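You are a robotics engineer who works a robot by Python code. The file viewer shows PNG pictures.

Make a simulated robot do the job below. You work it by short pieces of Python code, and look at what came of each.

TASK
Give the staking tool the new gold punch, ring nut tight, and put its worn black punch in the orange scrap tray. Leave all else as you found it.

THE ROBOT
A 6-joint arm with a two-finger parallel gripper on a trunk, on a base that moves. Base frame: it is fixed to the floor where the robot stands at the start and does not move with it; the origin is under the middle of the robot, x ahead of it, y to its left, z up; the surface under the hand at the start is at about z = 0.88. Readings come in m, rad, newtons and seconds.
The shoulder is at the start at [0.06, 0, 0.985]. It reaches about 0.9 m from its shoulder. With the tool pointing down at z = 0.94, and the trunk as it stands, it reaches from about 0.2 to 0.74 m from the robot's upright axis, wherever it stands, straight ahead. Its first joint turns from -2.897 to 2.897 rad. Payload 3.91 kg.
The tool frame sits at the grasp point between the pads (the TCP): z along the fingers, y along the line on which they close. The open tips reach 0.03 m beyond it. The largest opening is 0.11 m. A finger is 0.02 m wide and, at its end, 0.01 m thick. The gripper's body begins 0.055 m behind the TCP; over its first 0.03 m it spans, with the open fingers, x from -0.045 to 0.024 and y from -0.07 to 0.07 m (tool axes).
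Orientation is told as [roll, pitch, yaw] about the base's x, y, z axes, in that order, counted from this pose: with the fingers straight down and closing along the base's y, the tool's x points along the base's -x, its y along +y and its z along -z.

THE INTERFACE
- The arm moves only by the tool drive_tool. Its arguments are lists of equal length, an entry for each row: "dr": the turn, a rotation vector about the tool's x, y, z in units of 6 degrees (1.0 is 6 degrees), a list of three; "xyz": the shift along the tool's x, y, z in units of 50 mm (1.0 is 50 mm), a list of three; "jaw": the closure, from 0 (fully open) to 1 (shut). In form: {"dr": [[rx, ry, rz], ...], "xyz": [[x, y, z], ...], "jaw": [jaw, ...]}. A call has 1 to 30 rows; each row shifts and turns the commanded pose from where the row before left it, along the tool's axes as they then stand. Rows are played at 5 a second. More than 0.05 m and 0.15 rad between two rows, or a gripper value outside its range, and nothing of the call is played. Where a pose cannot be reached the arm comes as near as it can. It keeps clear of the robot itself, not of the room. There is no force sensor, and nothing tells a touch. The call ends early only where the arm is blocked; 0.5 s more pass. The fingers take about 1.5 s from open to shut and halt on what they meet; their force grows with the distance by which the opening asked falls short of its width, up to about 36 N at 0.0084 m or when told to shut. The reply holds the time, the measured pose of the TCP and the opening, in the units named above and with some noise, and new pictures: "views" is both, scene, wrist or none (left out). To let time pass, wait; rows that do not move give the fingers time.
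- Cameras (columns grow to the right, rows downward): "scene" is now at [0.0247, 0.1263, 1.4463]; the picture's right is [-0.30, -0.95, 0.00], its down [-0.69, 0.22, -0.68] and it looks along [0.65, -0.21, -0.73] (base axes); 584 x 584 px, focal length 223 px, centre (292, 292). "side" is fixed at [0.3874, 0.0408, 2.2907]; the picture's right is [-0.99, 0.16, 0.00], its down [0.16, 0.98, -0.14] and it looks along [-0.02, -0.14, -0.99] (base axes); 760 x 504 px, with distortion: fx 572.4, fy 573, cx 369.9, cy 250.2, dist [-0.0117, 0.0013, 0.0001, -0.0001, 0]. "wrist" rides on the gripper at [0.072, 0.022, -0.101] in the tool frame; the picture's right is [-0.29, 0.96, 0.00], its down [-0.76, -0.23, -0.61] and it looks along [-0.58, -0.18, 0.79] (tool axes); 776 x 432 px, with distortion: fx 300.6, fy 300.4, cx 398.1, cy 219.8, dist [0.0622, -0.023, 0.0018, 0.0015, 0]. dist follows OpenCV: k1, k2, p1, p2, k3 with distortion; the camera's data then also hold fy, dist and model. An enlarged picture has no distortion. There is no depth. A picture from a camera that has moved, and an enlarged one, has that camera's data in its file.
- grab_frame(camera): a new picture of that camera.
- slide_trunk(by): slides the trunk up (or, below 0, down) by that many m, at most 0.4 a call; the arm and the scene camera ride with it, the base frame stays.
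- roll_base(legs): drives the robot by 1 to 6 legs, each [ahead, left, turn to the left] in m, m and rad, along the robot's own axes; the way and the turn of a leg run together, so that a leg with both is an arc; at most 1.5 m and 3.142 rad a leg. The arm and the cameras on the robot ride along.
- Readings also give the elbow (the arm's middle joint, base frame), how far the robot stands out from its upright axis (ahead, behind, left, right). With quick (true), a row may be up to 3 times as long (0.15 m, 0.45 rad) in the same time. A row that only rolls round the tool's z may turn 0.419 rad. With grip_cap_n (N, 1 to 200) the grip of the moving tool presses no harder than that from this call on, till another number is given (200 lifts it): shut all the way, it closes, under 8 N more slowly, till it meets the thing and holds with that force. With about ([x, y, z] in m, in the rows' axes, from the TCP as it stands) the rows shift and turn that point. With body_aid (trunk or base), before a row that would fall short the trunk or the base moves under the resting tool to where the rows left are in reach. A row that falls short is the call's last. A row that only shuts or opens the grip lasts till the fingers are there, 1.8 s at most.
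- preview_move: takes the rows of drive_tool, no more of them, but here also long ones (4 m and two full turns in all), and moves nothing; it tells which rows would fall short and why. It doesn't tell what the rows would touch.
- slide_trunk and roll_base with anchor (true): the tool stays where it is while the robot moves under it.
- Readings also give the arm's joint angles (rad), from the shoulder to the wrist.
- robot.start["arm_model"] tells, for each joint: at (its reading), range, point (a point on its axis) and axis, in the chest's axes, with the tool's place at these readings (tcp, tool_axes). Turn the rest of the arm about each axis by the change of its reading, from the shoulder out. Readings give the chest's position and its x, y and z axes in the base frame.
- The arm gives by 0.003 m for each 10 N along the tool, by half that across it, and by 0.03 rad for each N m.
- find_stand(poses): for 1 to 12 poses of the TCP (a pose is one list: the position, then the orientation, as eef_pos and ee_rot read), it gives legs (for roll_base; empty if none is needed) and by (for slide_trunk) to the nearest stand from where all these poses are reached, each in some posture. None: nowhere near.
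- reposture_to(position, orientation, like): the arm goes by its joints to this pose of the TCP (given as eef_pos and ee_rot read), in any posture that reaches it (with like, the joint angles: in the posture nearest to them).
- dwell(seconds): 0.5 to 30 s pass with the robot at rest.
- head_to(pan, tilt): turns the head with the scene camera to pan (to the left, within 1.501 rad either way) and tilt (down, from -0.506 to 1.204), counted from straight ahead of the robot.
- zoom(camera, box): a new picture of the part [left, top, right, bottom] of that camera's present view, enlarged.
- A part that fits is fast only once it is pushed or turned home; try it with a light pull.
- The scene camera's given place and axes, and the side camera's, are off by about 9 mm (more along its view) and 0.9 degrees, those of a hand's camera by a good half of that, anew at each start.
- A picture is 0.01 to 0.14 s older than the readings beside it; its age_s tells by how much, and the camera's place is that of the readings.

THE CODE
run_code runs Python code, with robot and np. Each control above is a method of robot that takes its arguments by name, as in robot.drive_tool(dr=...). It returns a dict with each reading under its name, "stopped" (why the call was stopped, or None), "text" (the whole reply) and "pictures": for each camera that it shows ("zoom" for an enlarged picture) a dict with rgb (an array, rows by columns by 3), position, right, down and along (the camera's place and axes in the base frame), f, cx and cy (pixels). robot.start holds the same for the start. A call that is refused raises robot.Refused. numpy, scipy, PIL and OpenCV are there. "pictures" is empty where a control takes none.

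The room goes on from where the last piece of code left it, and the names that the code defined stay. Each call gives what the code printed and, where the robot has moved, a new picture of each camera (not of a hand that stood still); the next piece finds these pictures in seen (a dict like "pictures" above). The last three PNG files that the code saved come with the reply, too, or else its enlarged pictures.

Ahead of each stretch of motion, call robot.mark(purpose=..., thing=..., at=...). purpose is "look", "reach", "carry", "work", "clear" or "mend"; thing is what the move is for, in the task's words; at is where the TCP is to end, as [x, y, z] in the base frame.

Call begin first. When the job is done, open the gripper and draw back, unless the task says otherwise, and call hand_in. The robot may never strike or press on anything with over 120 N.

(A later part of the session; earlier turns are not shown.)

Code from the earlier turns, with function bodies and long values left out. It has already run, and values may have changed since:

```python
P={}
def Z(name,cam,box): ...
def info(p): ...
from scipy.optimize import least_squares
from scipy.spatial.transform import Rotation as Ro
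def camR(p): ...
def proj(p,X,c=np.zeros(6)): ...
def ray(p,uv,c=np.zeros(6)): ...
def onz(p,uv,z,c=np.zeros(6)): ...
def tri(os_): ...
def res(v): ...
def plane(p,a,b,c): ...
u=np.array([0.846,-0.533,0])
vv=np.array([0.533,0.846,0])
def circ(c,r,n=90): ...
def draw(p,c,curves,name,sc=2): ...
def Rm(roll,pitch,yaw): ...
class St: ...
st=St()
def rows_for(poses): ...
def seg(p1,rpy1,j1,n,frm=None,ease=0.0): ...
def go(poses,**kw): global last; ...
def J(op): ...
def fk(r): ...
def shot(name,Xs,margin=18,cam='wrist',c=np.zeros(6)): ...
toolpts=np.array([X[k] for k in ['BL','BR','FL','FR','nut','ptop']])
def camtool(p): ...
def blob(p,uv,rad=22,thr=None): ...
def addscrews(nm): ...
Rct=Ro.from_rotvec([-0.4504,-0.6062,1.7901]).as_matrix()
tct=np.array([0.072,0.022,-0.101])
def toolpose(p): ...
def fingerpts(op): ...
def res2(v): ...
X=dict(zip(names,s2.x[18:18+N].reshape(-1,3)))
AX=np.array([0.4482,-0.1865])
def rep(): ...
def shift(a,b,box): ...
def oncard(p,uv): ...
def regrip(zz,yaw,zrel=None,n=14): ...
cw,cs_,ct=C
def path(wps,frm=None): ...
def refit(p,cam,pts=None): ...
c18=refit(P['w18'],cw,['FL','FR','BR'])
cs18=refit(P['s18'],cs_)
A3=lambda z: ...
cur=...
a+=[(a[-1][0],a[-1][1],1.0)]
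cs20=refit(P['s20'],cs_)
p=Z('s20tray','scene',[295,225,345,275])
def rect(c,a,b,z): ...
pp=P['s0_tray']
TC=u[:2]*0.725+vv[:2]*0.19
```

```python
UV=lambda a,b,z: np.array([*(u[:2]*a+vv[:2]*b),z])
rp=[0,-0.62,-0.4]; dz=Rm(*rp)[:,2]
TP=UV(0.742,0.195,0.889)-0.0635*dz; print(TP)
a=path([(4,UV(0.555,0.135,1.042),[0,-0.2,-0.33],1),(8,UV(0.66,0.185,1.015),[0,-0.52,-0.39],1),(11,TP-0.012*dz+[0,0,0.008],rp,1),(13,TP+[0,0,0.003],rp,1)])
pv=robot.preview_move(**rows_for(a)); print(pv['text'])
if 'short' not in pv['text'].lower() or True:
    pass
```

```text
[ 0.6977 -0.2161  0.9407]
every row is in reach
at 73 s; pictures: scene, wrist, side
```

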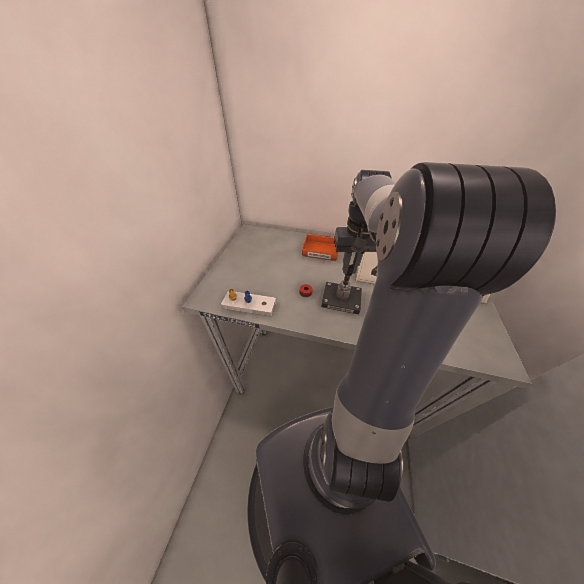

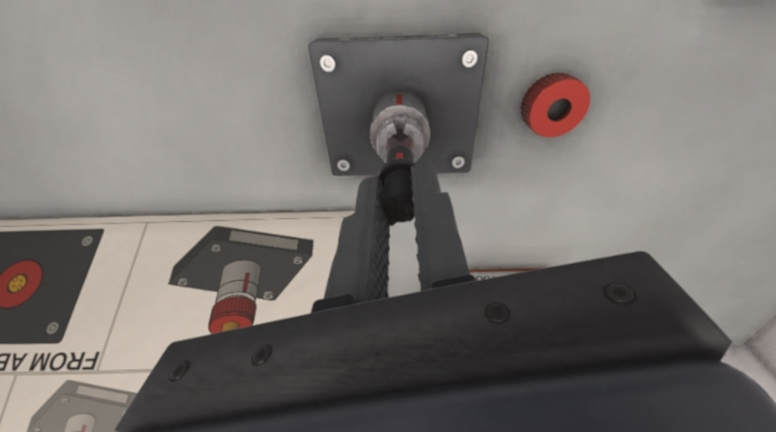

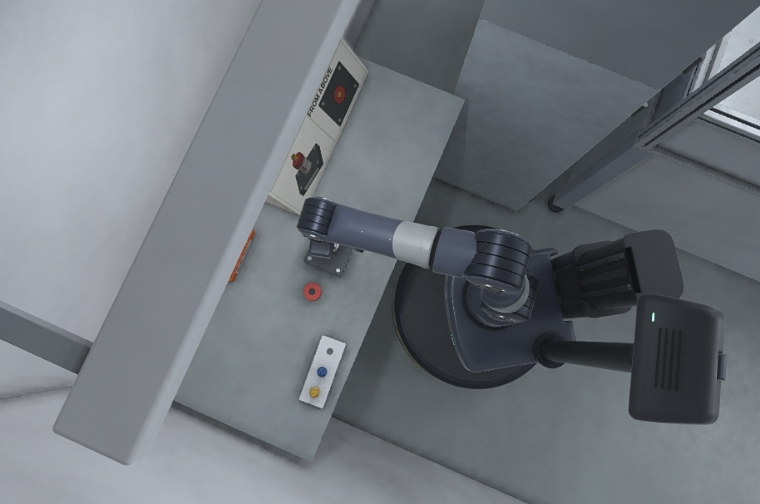

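```python
robot.mark(purpose='carry',thing='worn black punch',at=TP.tolist())
r=go(a); rep()
p=Z('s21','scene',[295,220,350,275])
p=Z('w21','wrist',[250,40,560,260]); p['read']=last
```

```text
t 76.0 pos [0.6962, -0.2138, 0.9447] rot [-0.006, -0.619, -0.398] open 0.0148 | err mm [-1.5  2.3  1. ] rot err [-0.004  0.003 -0.001] stopped None
  q [0.307, 0.82, 0.0, 1.1, -0.098, 0.606, 0.152] chest [0.002, -0.0008, 0.9851]
  cam-tool [ 0.6967 -0.2144  0.9446] err mm [-1.   1.8  0.9] fk err mm [1.3 0.3 1.3] fk rot err [-0.0034  0.0026  0.0025]
at 76 s; pictures: scene, wrist, side, s21.png, w21.png
```

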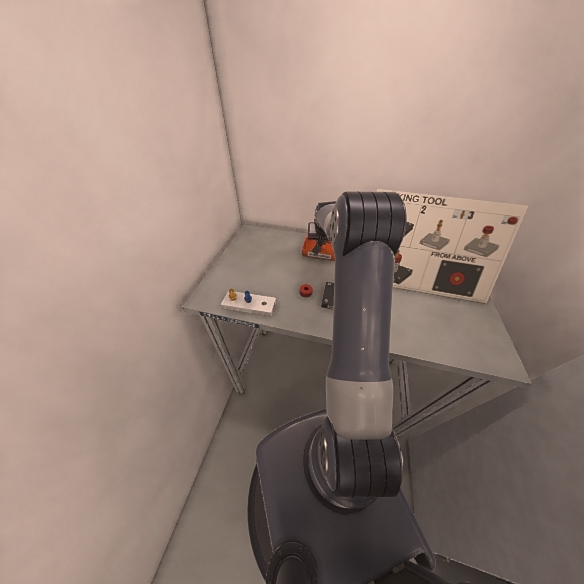

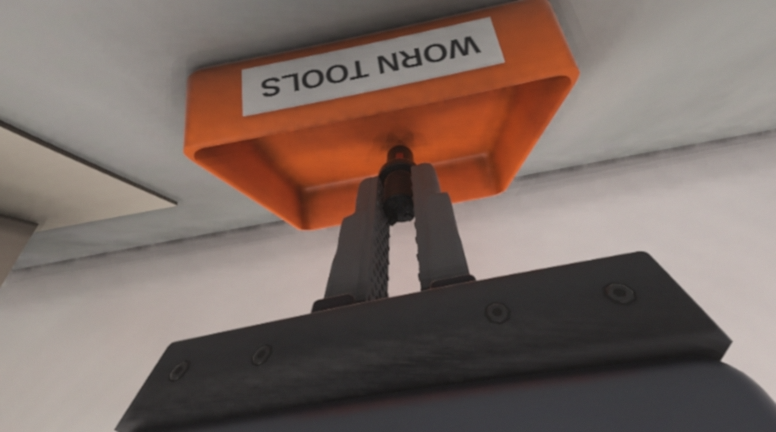

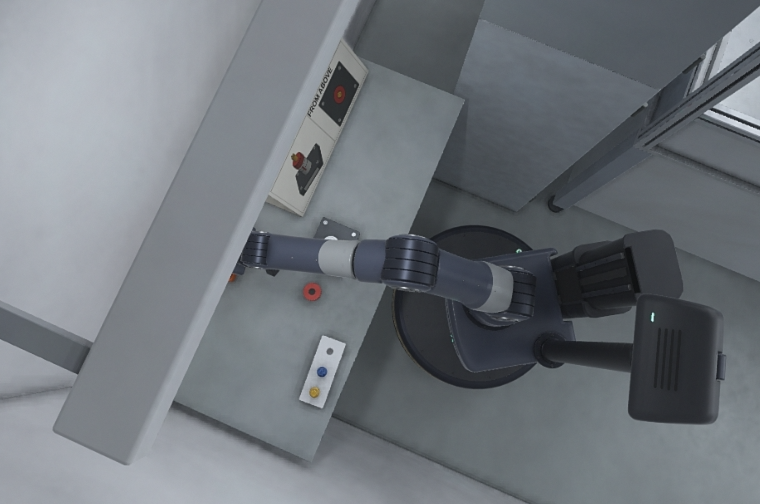

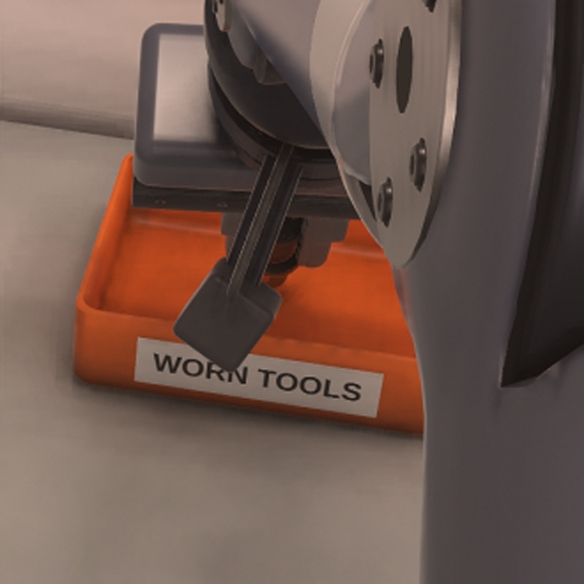

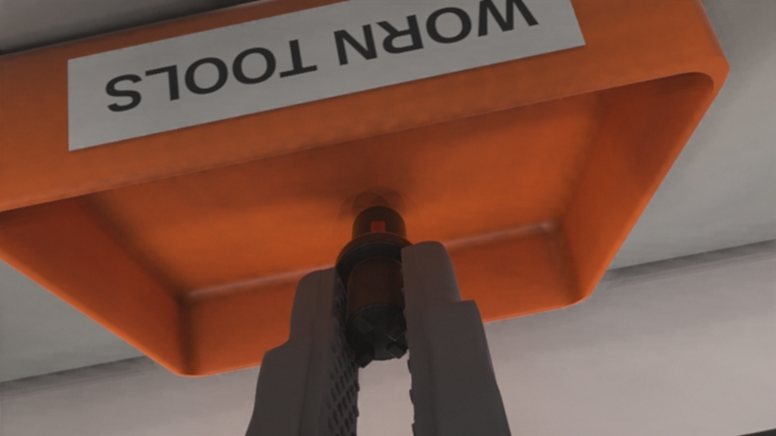

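```python
a=seg(TP-[0,0,0.002],rp,1.0,2)
r=go(a); rep()
robot.mark(purpose='clear',thing='worn black punch',at=(TP+[-0.03,0.02,0.07]).tolist())
r=go([(st.p,st.rpy,J(0.036))]); 
p=Z('w22','wrist',[250,40,560,260]); p['read']=last
G=X['gtop']
kq=tri([ray(P['w0_rack'],(398,180),cw),ray(P['s0_rack'],(173,240),cs_)]); print('key',kq,kq-G,np.degrees(np.arctan2(*(kq-G)[:2][::-1])))
T=[onz(P['t0_rack'],uv,0.943,ct) for uv in [(324,376),(339,388),(327,402),(313,390)]]
for i in (0,1): d=T[i]-T[i+2]; print('teeth side',np.degrees(np.arctan2(d[1],d[0])))
T=[onz(P['w0_rack'],uv,0.943,cw) for uv in [(597,272),(621,294),(573,329),(553,306)]]
for i in (0,1): d=T[i]-T[i+2]; print('teeth wrist',np.degrees(np.arctan2(d[1],d[0])))
print(np.mean(T,0))
```

```text
t 76.6 pos [0.6973, -0.2146, 0.9411] rot [-0.005, -0.621, -0.396] open 0.0148 | err mm [-0.4  1.5  2.4] rot err [-0.004  0.001  0.001] stopped None
  q [0.309, 0.826, 0.0, 1.103, -0.098, 0.595, 0.152] chest [0.002, -0.0008, 0.9851]
  cam-tool [ 0.6971 -0.2161  0.9401] err mm [-0.6  0.   1.4] fk err mm [ 1.6 -1.   2.3] fk rot err [-0.0036  0.0006  0.0015]
t 77.4 pos [0.6959, -0.2146, 0.9391] rot [-0.007, -0.624, -0.395] open 0.0357 | err mm [-1.8  1.5  0.4] rot err [-0.007 -0.001  0.001] stopped None
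  q [0.309, 0.826, 0.0, 1.107, -0.099, 0.59, 0.154] chest [0.0019, -0.0008, 0.9851]
key [0.5314 0.1455 0.9047] [-0.0071 -0.0065 -0.0332] -137.55035402149113
teeth side -91.44335965163494
teeth side 175.29485820186866
teeth wrist 176.30853363401317
teeth wrist 85.82987546067567
[0.5376 0.1506 0.943 ]
at 78 s; pictures: scene, wrist, side, w22.png
```

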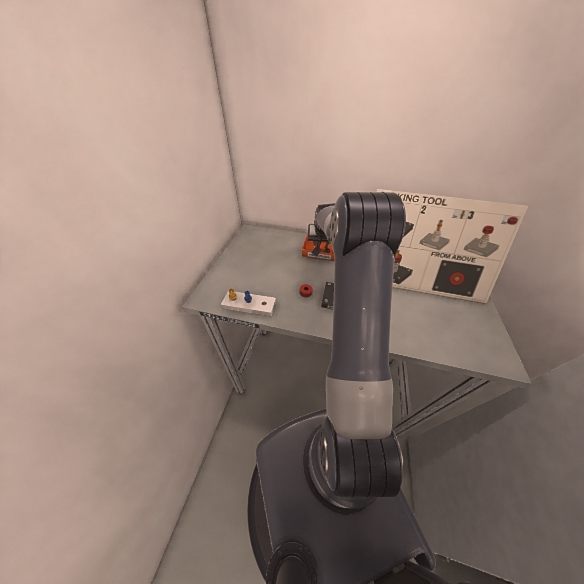

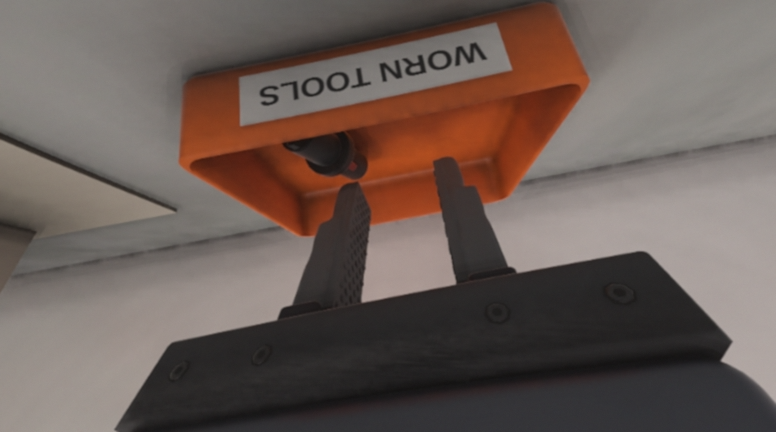

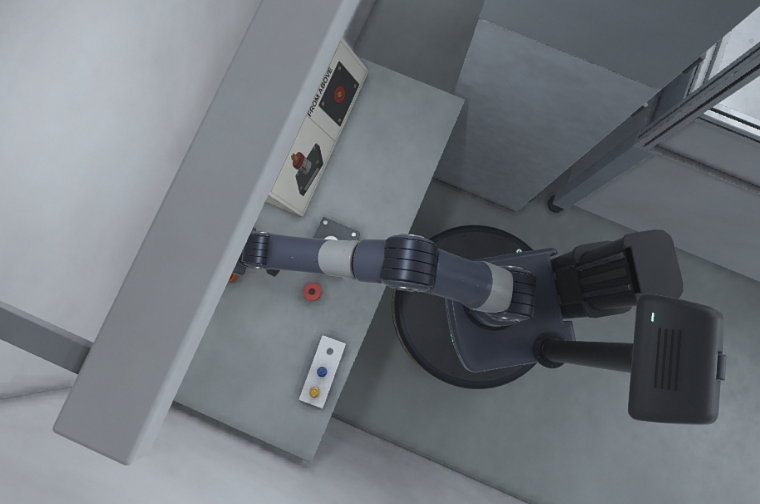

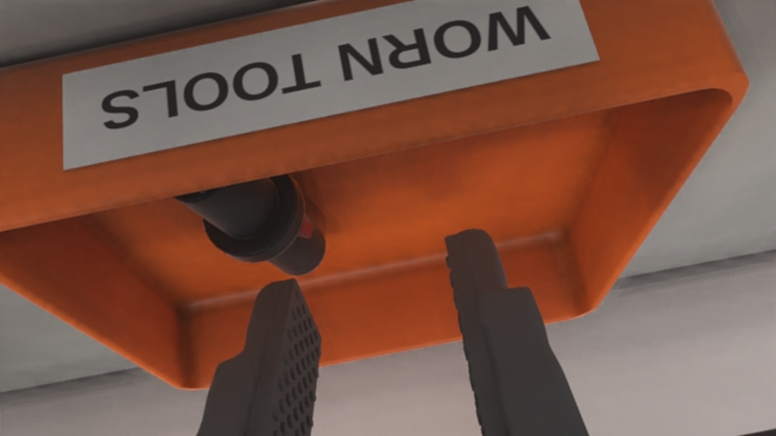

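```python
GY=np.radians(221.5-165.0)
robot.mark(purpose='reach',thing='new gold punch',at=[G[0],G[1],0.9495])
a=path([(3,[0.672,-0.19,0.995],[0,-0.55,-0.33],J(0.036)),(8,[0.60,-0.03,1.03],[0,-0.25,0.22],J(0.038)),(13,[0.545,0.135,1.012],[0,-0.02,0.82],J(0.038)),(16,[G[0],G[1],0.982],[0,0,GY],J(0.038))])
r=go(a); rep()
p=Z('w23','wrist',[345,105,455,205]); p['read']=last
p=Z('s23','scene',[212,272,258,318])
p=Z('s23c','scene',[360,180,530,310])
```

```text
t 81.2 pos [0.5367, 0.1549, 0.9813] rot [0.0, 0.004, 0.984] open 0.0378 | err mm [-1.9  2.9 -0.7] rot err [-0.003  0.002 -0.002] stopped None
  q [-0.312, 0.604, 0.0, 1.22, -0.002, 1.319, -0.672] chest [0.0018, 0.0006, 0.9853]
  cam-tool [0.5385 0.1527 0.9825] err mm [-0.1  0.7  0.5] fk err mm [ 0.9 -0.3  1.6] fk rot err [-0.0029  0.0015 -0.0016]
at 81 s; pictures: scene, wrist, side, w23.png, s23.png, s23c.png
```

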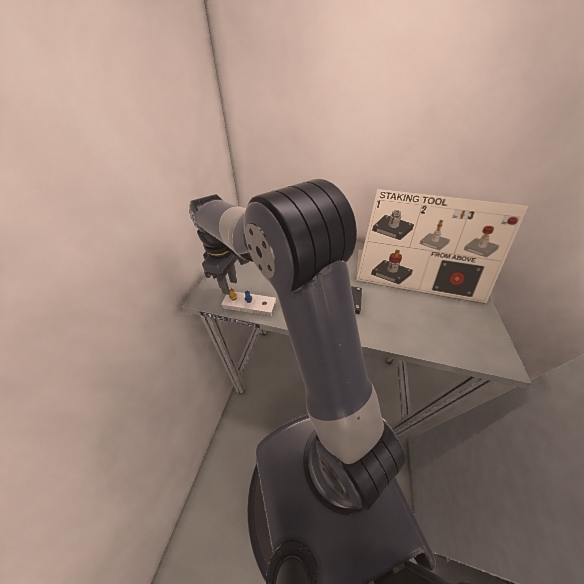

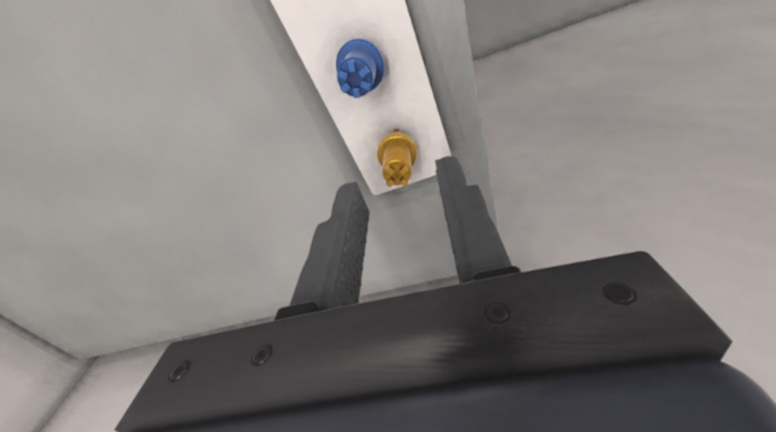

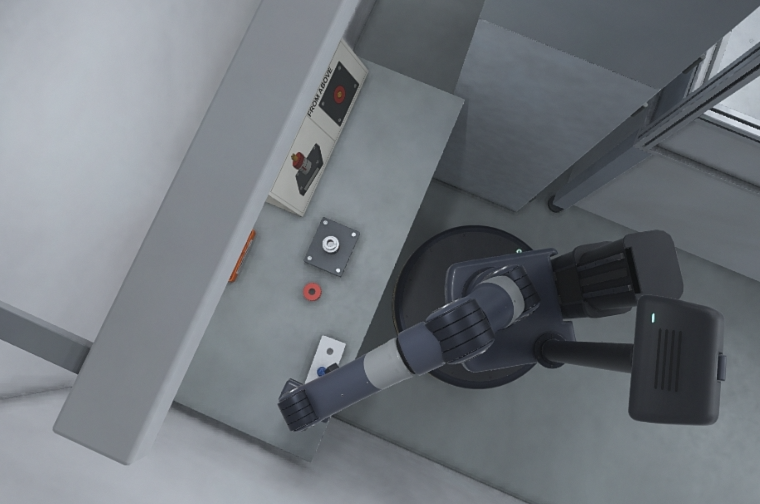

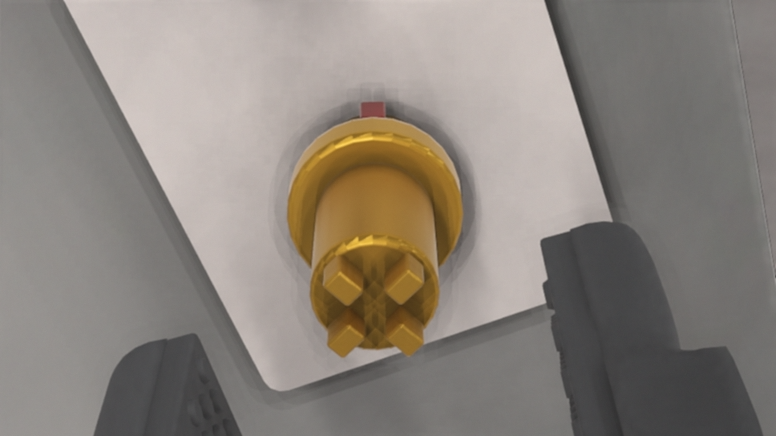

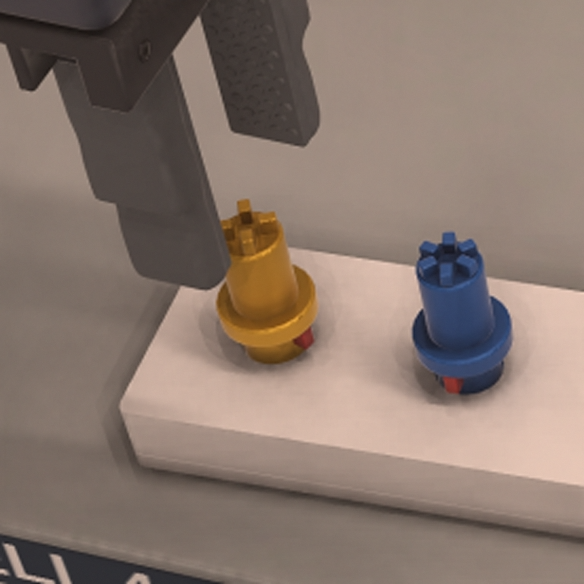

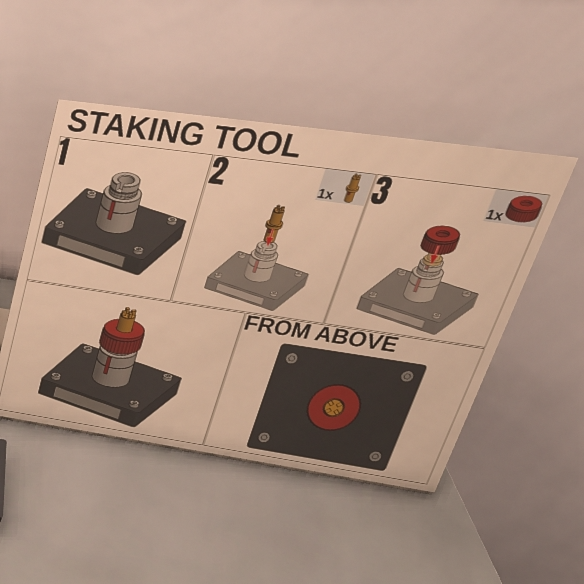

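```python
p=P['w23']; tp,Rt=toolpose(p)
def fitcirc(p,c,pts,r,x0,fixz=None):
    def f(v):
        z=v[2] if fixz is None else fixz
        return [np.linalg.norm(onz(p,uv,z,c)[:2]-v[:2])-r for uv in pts]+([ (v[2]-fixz)*1e-3] if fixz is not None else [])
    return least_squares(f,x0,x_scale=.001).x
print(onz(p,(375,293),0.938,cw), 'tool',tp)
print(tri([ray(p,(375,293),cw),ray(P['s23'],(251,238),cs_)]))
T=[onz(p,uv,0.943,cw) for uv in [(343,288),(405,288),(407,339),(344,340)]]
for i in (0,1): d=T[i]-T[i+2]; print('teeth',np.degrees(np.arctan2(d[1],d[0])))
print(np.mean(T,0))
g2=onz(p,(375,293),0.938,cw)
draw(p,cw,[circ(g2,0.008),circ(g2-[0,0,0.0222],0.012),circ(g2-[0,0,0.027],0.012),circ(g2-[0,0,0.0222],0.008)],'o1')
# black punch reference, in the tool frame
for k,uv,z in [('w18z',(389,286),0.982),('w23',(375,293),0.938)]:
    tp,Rt=toolpose(P[k]); print(k,Rt.T@(onz(P[k],uv,z,cw)-tp))
```

```text
[0.5389 0.1509 0.938 ] tool [0.5385 0.1527 0.9825]
[0.5401 0.1518 0.935 ]
teeth -92.41297253410814
teeth 173.64918829033195
[0.5391 0.151  0.943 ]
w18z [0.0003 0.0002 0.0413]
w23 [ 0.0011 -0.0013  0.0445]
at 81 s; pictures: o1.png
```

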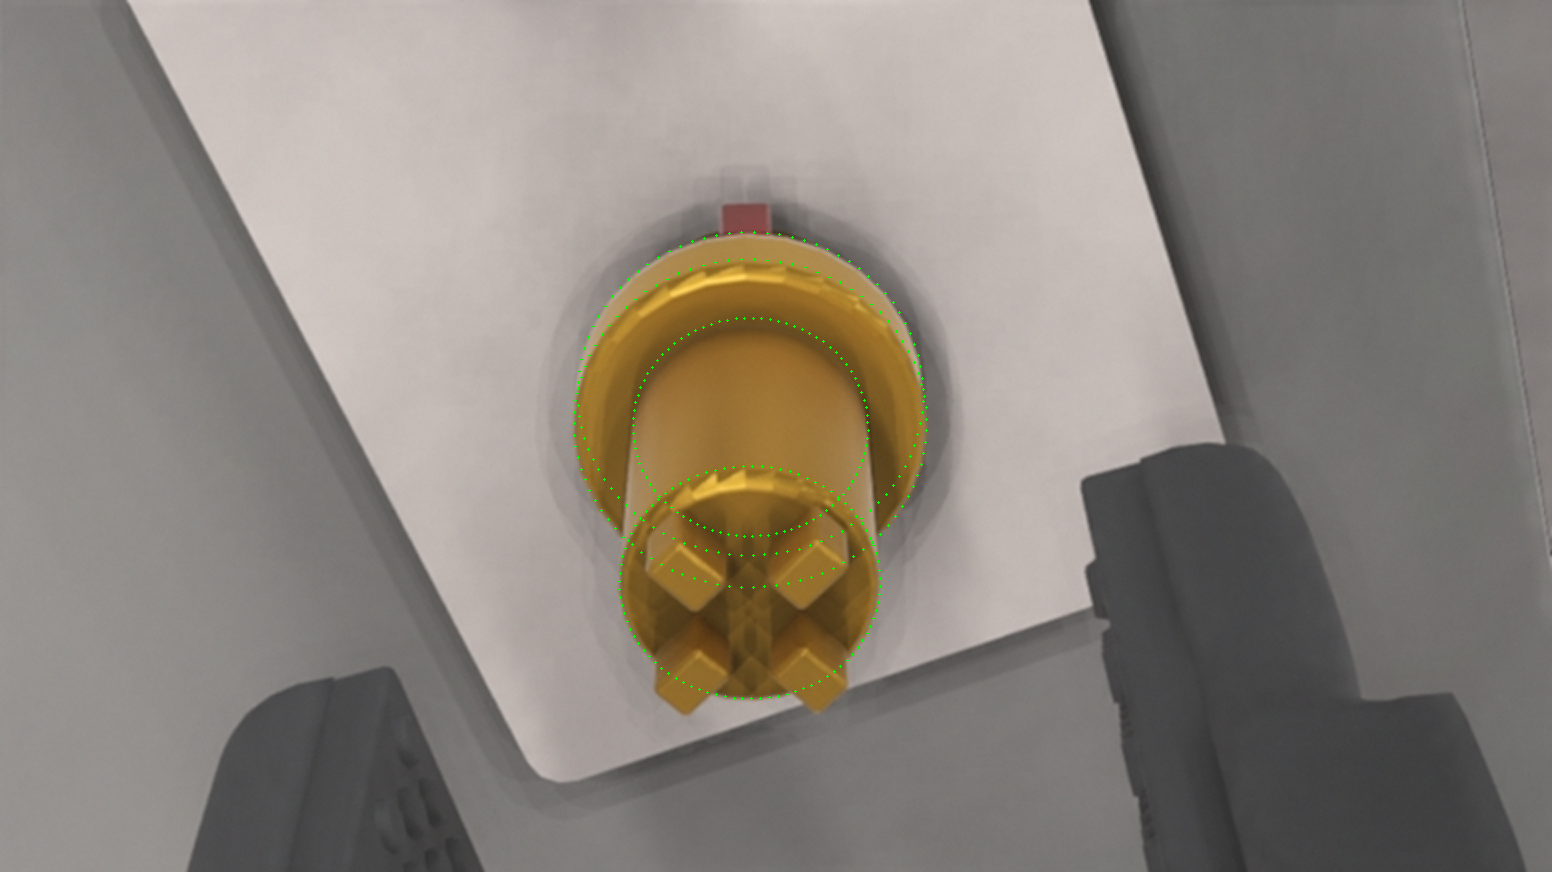

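```python
GP=np.array([0.5393,0.1507]); GY=np.radians(55.8)
a=seg([*GP,0.949],[0,0,GY],J(0.030),4,ease=0.6)
a+=[(a[-1][0],a[-1][1],1.0)]
r=go(a); rep()
p=Z('w24','wrist',[340,130,470,260]); p['read']=last
robot.mark(purpose='carry',thing='new gold punch',at=[*AX,0.9935])
r=go(seg([*GP,0.985],[0,0,GY],1.0,5,ease=0.4)); rep()
p=Z('w25z','wrist',[340,100,470,260]); p['read']=last
p=Z('s25','scene',[208,268,258,318])
```

```text
t 83.1 pos [0.5375, 0.1519, 0.9496] rot [-0.001, 0.004, 0.976] open 0.0148 | err mm [-1.8  1.2  0.6] rot err [-0.004  0.001  0.002] stopped None
  q [-0.307, 0.641, 0.0, 1.265, 0.0, 1.237, -0.668] chest [0.0018, 0.0006, 0.9853]
  cam-tool [0.541  0.1509 0.9502] err mm [1.7 0.2 1.2] fk err mm [ 2.  -0.6  2. ] fk rot err [-0.0011  0.0021  0.0011]
t 84.5 pos [0.538, 0.152, 0.9859] rot [-0.001, 0.006, 0.976] open 0.0147 | err mm [-1.3  1.3  0.9] rot err [-0.006  0.003  0.002] stopped None
  q [-0.309, 0.604, 0.0, 1.21, 0.0, 1.33, -0.668] chest [0.0018, 0.0006, 0.9853]
  cam-tool [0.5389 0.151  0.986 ] err mm [-0.4  0.3  1. ] fk err mm [1.4 0.3 1.8] fk rot err [-0.0014  0.0031  0.0031]
at 84 s; pictures: scene, wrist, side, w24.png, w25z.png, s25.png
```

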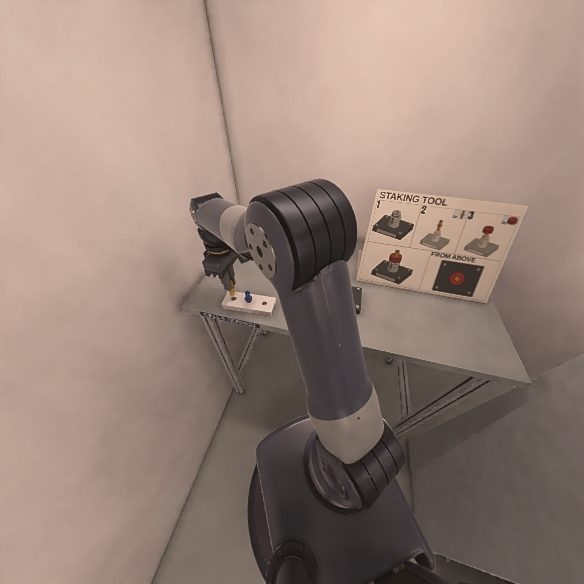

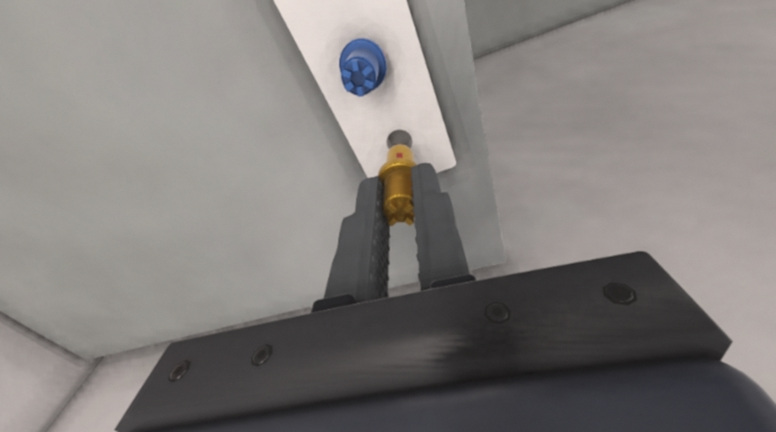

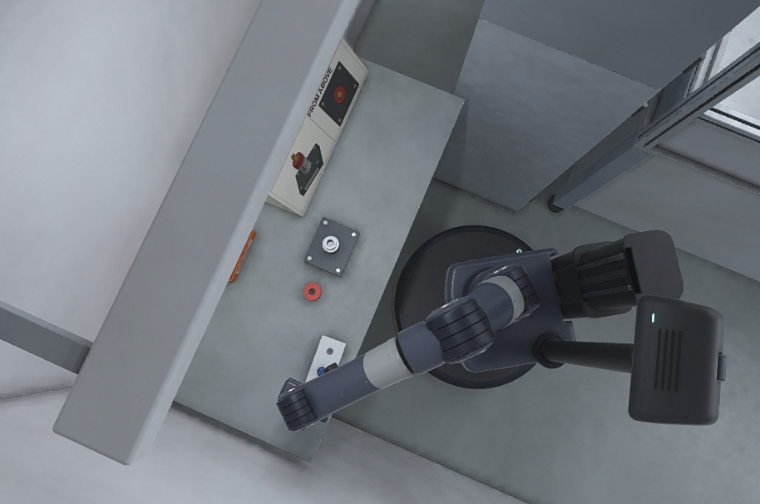

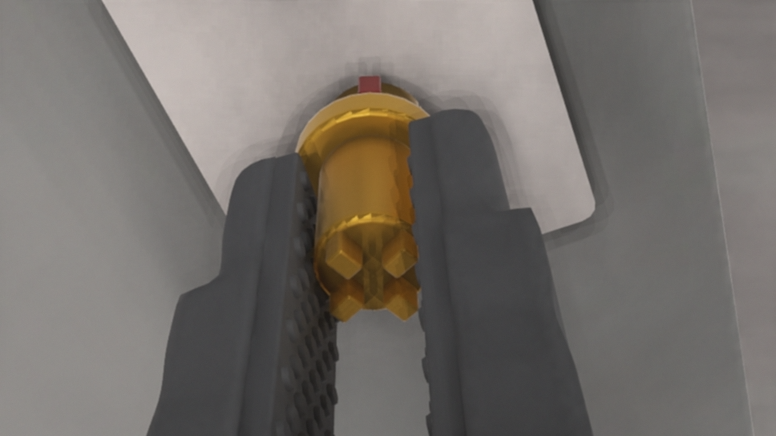

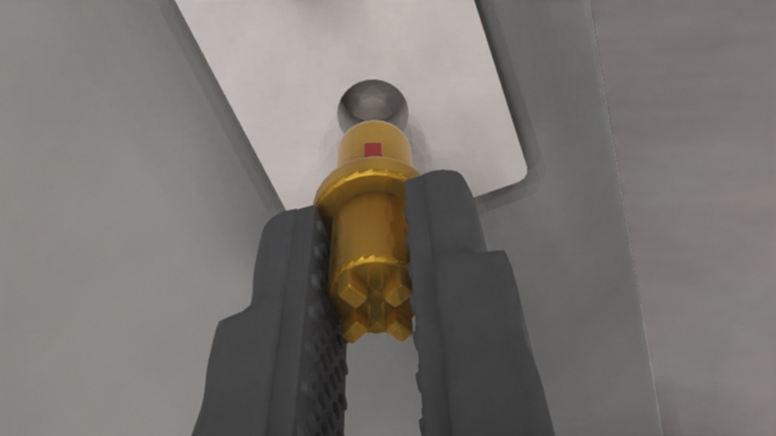

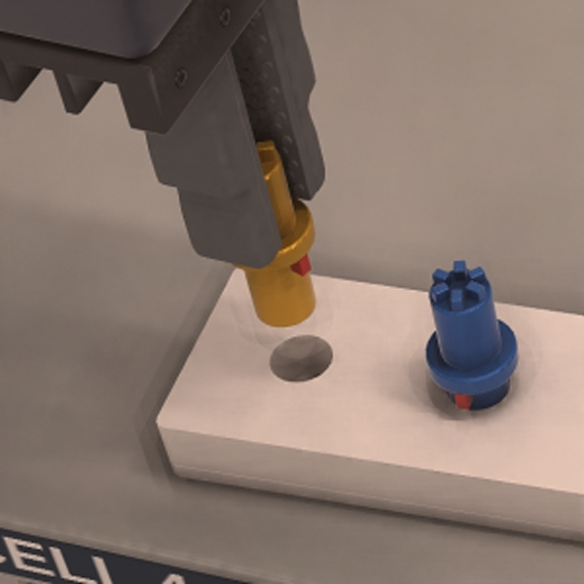

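```python
a=path([(2,[GP[0],GP[1]-0.002,1.025],[0,0,GY-0.03],1),(4,[0.535,0.115,1.048],[0,0,GY-0.2],1),(8,[0.49,-0.045,1.052],[0,0,0.25],1),(12,[0.451,-0.177,1.046],[0,0,-0.26],1),(14,[*AX,1.036],[0,0,-0.3],1),(16,[*AX,1.025],[0,0,-0.3],1)])
r=go(a); rep()
p=shot('w26',toolpts)
p=Z('w26z','wrist',[340,100,470,260]); p['read']=last
p=Z('s26','scene',[322,258,372,308])
```

```text
Traceback (most recent call last):
  File "code42", line 3, in <module>
    r=go(a); rep()
  File "code10", line 25, in go
    r=robot.drive_tool(**rw,**kw); last=r
Refused: row 10 steps farther than a row can; nothing moved
at 84 s; pictures: scene, wrist, side
```

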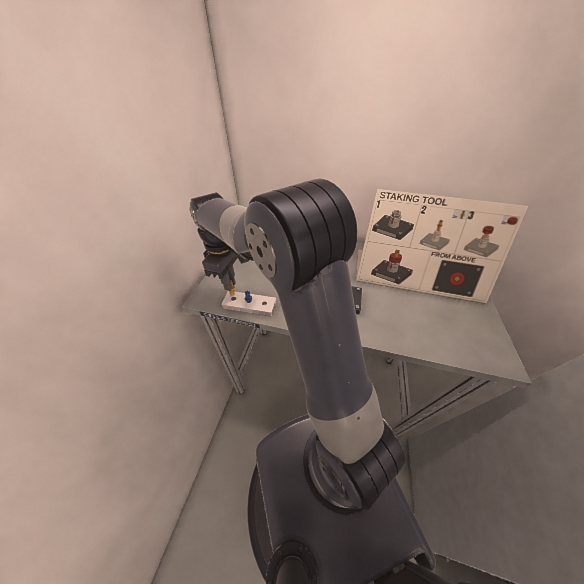

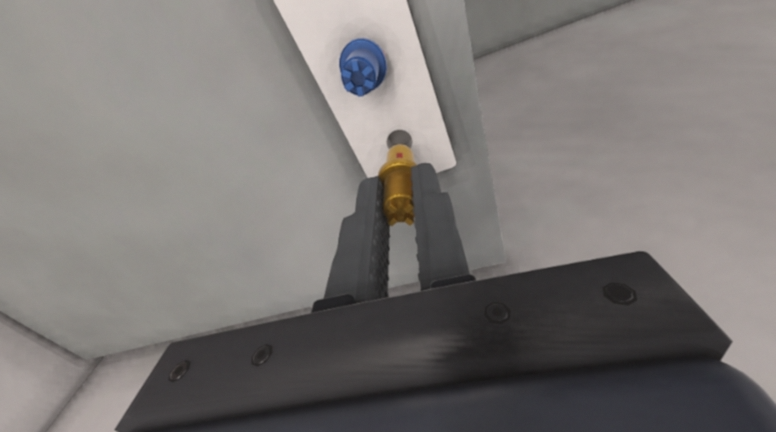

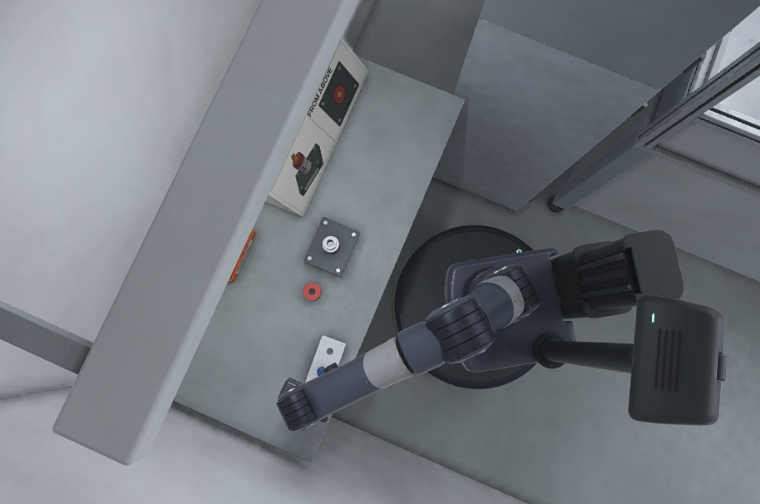

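```python
def chk(a):
    rw=rows_for(a); m1=np.linalg.norm(rw['xyz'],axis=1).max()*.05; m2=np.linalg.norm(rw['dr'],axis=1).max()*np.radians(6); print('max step',round(m1,4),round(m2,3),len(a)); return a
a=chk(path([(2,[GP[0],GP[1]-0.002,1.025],[0,0,GY-0.03],1),(4,[0.535,0.118,1.048],[0,0,GY-0.2],1),(9,[0.49,-0.045,1.052],[0,0,0.25],1),(14,[0.451,-0.177,1.046],[0,0,-0.26],1),(16,[*AX,1.036],[0,0,-0.3],1),(18,[*AX,1.025],[0,0,-0.3],1)]))
r=go(a); rep()
p=shot('w26',toolpts)
p=Z('w26z','wrist',[340,100,470,260]); p['read']=last
p=Z('s26','scene',[322,258,372,308])
```

```text
max step 0.038 0.125 18
t 88.3 pos [0.4458, -0.1849, 1.0271] rot [-0.001, 0.005, -0.302] open 0.0147 | err mm [-2.4  1.6  2.1] rot err [ 0.001  0.005 -0.002] stopped None
  q [0.447, 0.379, 0.0, 1.41, -0.002, 1.356, -0.143] chest [0.0012, -0.0, 0.9851]
  cam-tool [ 0.4476 -0.1861  1.0271] err mm [-0.6  0.4  2.1] fk err mm [ 0.6 -0.5  2.4] fk rot err [-0.      0.0045 -0.0036]
at 88 s; pictures: scene, wrist, side, w26.png, w26z.png, s26.png
```

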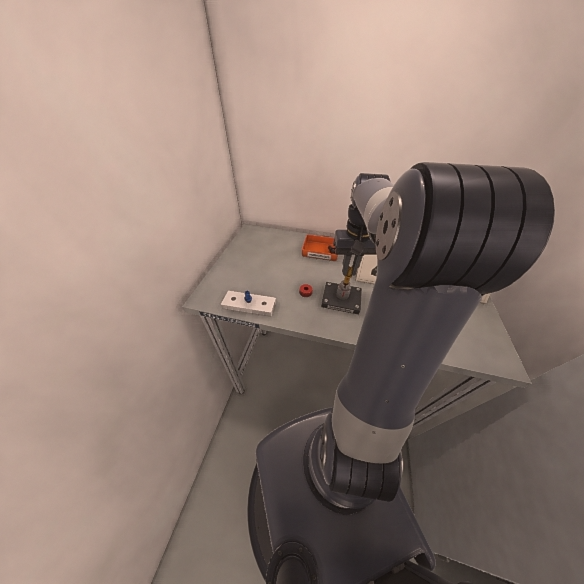

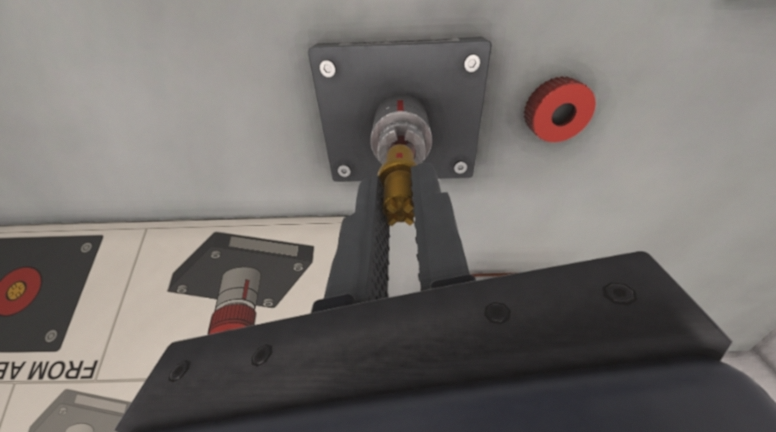

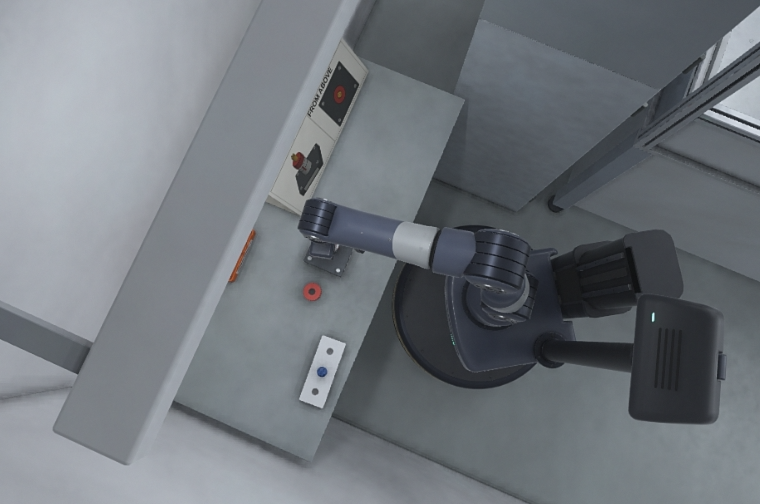

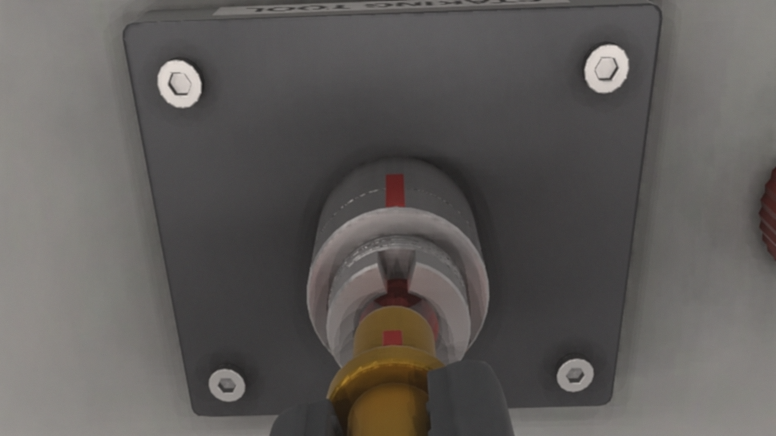

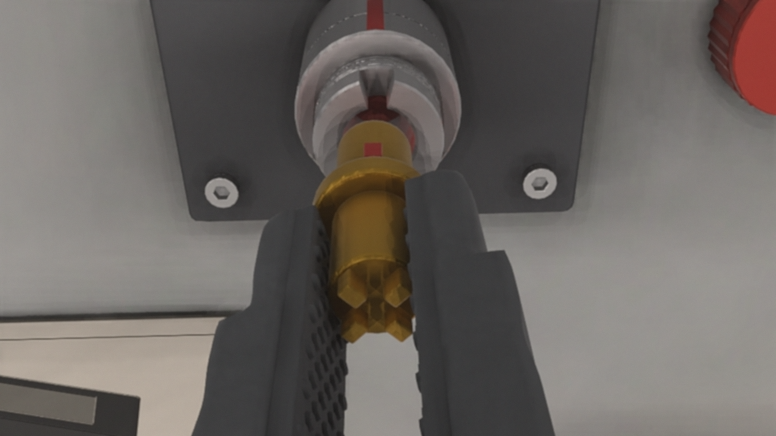

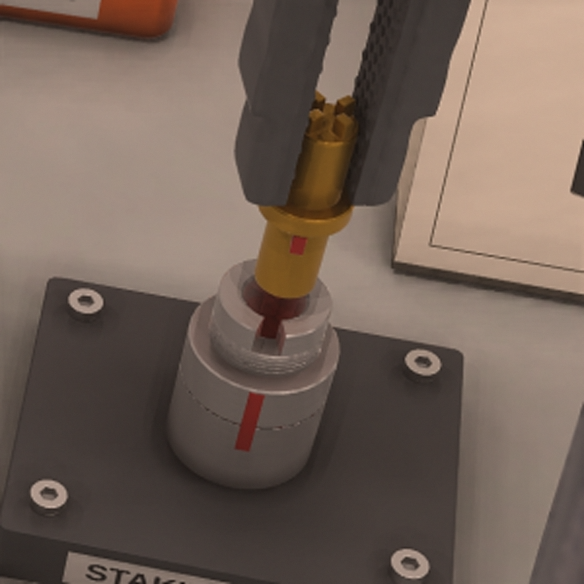

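```python
c26=refit(P['w26'],cw); cs26=refit(P['s26'],cs_)
c20=refit(P['w20'],cw)
def tp_corr(p,c):
    R=camR(p); pos=p['position']+R@c[:3]; Rc=R@Ro.from_rotvec(c[3:]).as_matrix()
    R_=Rc@Ro.from_rotvec(cw[3:]).as_matrix().T; pos_=pos-R_@cw[:3]
    Rt=R_@Rct.T; return pos_-Rt@tct,Rt
for k,c in [('w18',c18),('w20',c20),('w26',c26)]:
    tp,Rt=tp_corr(P[k],c); print(k,tp,'foot',tp+Rt@[0,0,0.0635],(tp+Rt@[0,0,0.0635]-A3(0))[:2]*1000)
def edgefit(p,c,pts_w,p2,c2,pts_s):
    f=lambda v:[np.linalg.norm(onz(p,uv,v[2],c)[:2]-v[:2])-v[3] for uv in pts_w]+[np.linalg.norm(onz(p2,uv,v[2],c2)[:2]-v[:2])-v[3] for uv in pts_s]+[(v[3]-0.008)*1]
    return least_squares(f,[*AX,0.963,0.008],x_scale=.001).x
def goldedge(p,cols,y0,y1,top):
    im=p['rgb'].astype(float); sc=(im[...,1]-im[...,2])/(im.sum(2)+1)
    out=[]
    for x in cols:
        col=sc[y0:y1,x-1:x+2].mean(1); t=col.max()*.5
        idx=np.where(col>t)[0]; i=idx[0] if top else idx[-1]; j=i-1 if top else i+1
        out.append((x+.5,y0+.5+i+(j-i)*(col[i]-t)/(col[i]-col[j])))
    return out
ew=goldedge(P['w26'],range(362,432,6),290,342,True); es=goldedge(P['s26'],range(260,314,5),265,310,False)
v=edgefit(P['w26'],c26,ew,P['s26'],cs26,es); print(v,(v[:2]-AX)*1000)
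draw(P['w26'],c26,[circ(v[:3],v[3]),circ(A3(0.9545),0.0085),circ(A3(0.9545),0.0145)],'o1')
```

```text
BL [3.4 1.2] 34.2
    BR [3.1 1.4] 33.8
    FL [4.2 0.7] 45.4
    FR [3.5 1.3] 44.7
  corr [-0.0006 -0.0003  0.0003  0.0005 -0.0012  0.0001]
    BL [-0.1 -0.1] 28.5
    BR [-0.3 -0.1] 29.3
    FL [0.2 0.3] 31.5
  corr [-0.0001 -0.0001 -0.0001  0.      0.0002  0.0005]
    BL [ 2.2 -1.6] 34.9
    BR [-0.  -1.4] 34.4
    FL [ 3.2 -4.4] 45.9
    FR [-0.1 -4.2] 45.5
  corr [-0.0002  0.      0.0014 -0.0006 -0.0002 -0.0002]
w18 [ 0.4482 -0.1868  1.0232] foot [ 0.448  -0.1867  0.9597] [-0.1999 -0.2049]
w20 [ 0.4486 -0.1871  1.0331] foot [ 0.4485 -0.1871  0.9696] [ 0.3168 -0.5904]
w26 [ 0.4471 -0.1867  1.0267] foot [ 0.4467 -0.1868  0.9632] [-1.4551 -0.2649]
[ 0.4473 -0.1869  0.9615  0.0079] [-0.923 -0.434]
at 88 s; pictures: o1.png
```

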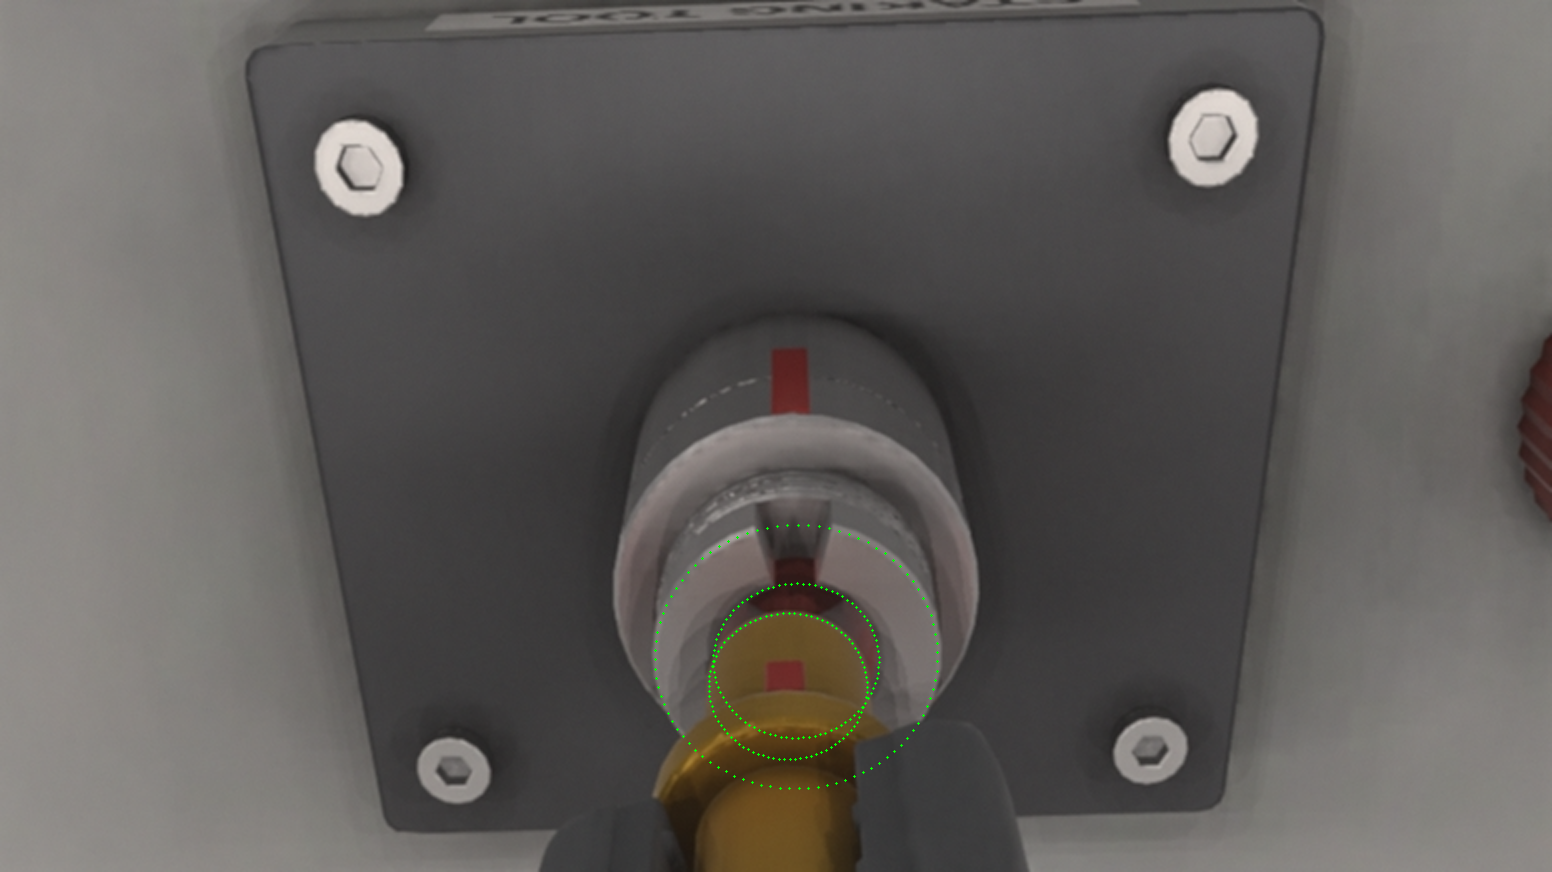

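```python
AX2=AX+[0.001,0.0004]
a=[(np.array([*AX2,1.022]),st.rpy.copy(),1.0)]
a+=seg([*AX2,1.010],st.rpy,1.0,4,frm=a[-1])
r=go(a); rep()
p=shot('w27',toolpts)
p=Z('s27','scene',[322,258,372,308])
```

```text
t 89.6 pos [0.4469, -0.184, 1.0111] rot [-0.001, 0.005, -0.302] open 0.0147 | err mm [-2.3  2.1  1.1] rot err [ 0.001  0.005 -0.002] stopped None
  q [0.443, 0.394, 0.0, 1.436, -0.003, 1.316, -0.141] chest [0.0012, -0.0001, 0.9851]
  cam-tool [ 0.4474 -0.1854  1.0111] err mm [-1.8  0.7  1.1] fk err mm [0.8 0.1 2.7] fk rot err [-0.0005  0.0058 -0.0012]
at 90 s; pictures: scene, wrist, side, w27.png, s27.png
```

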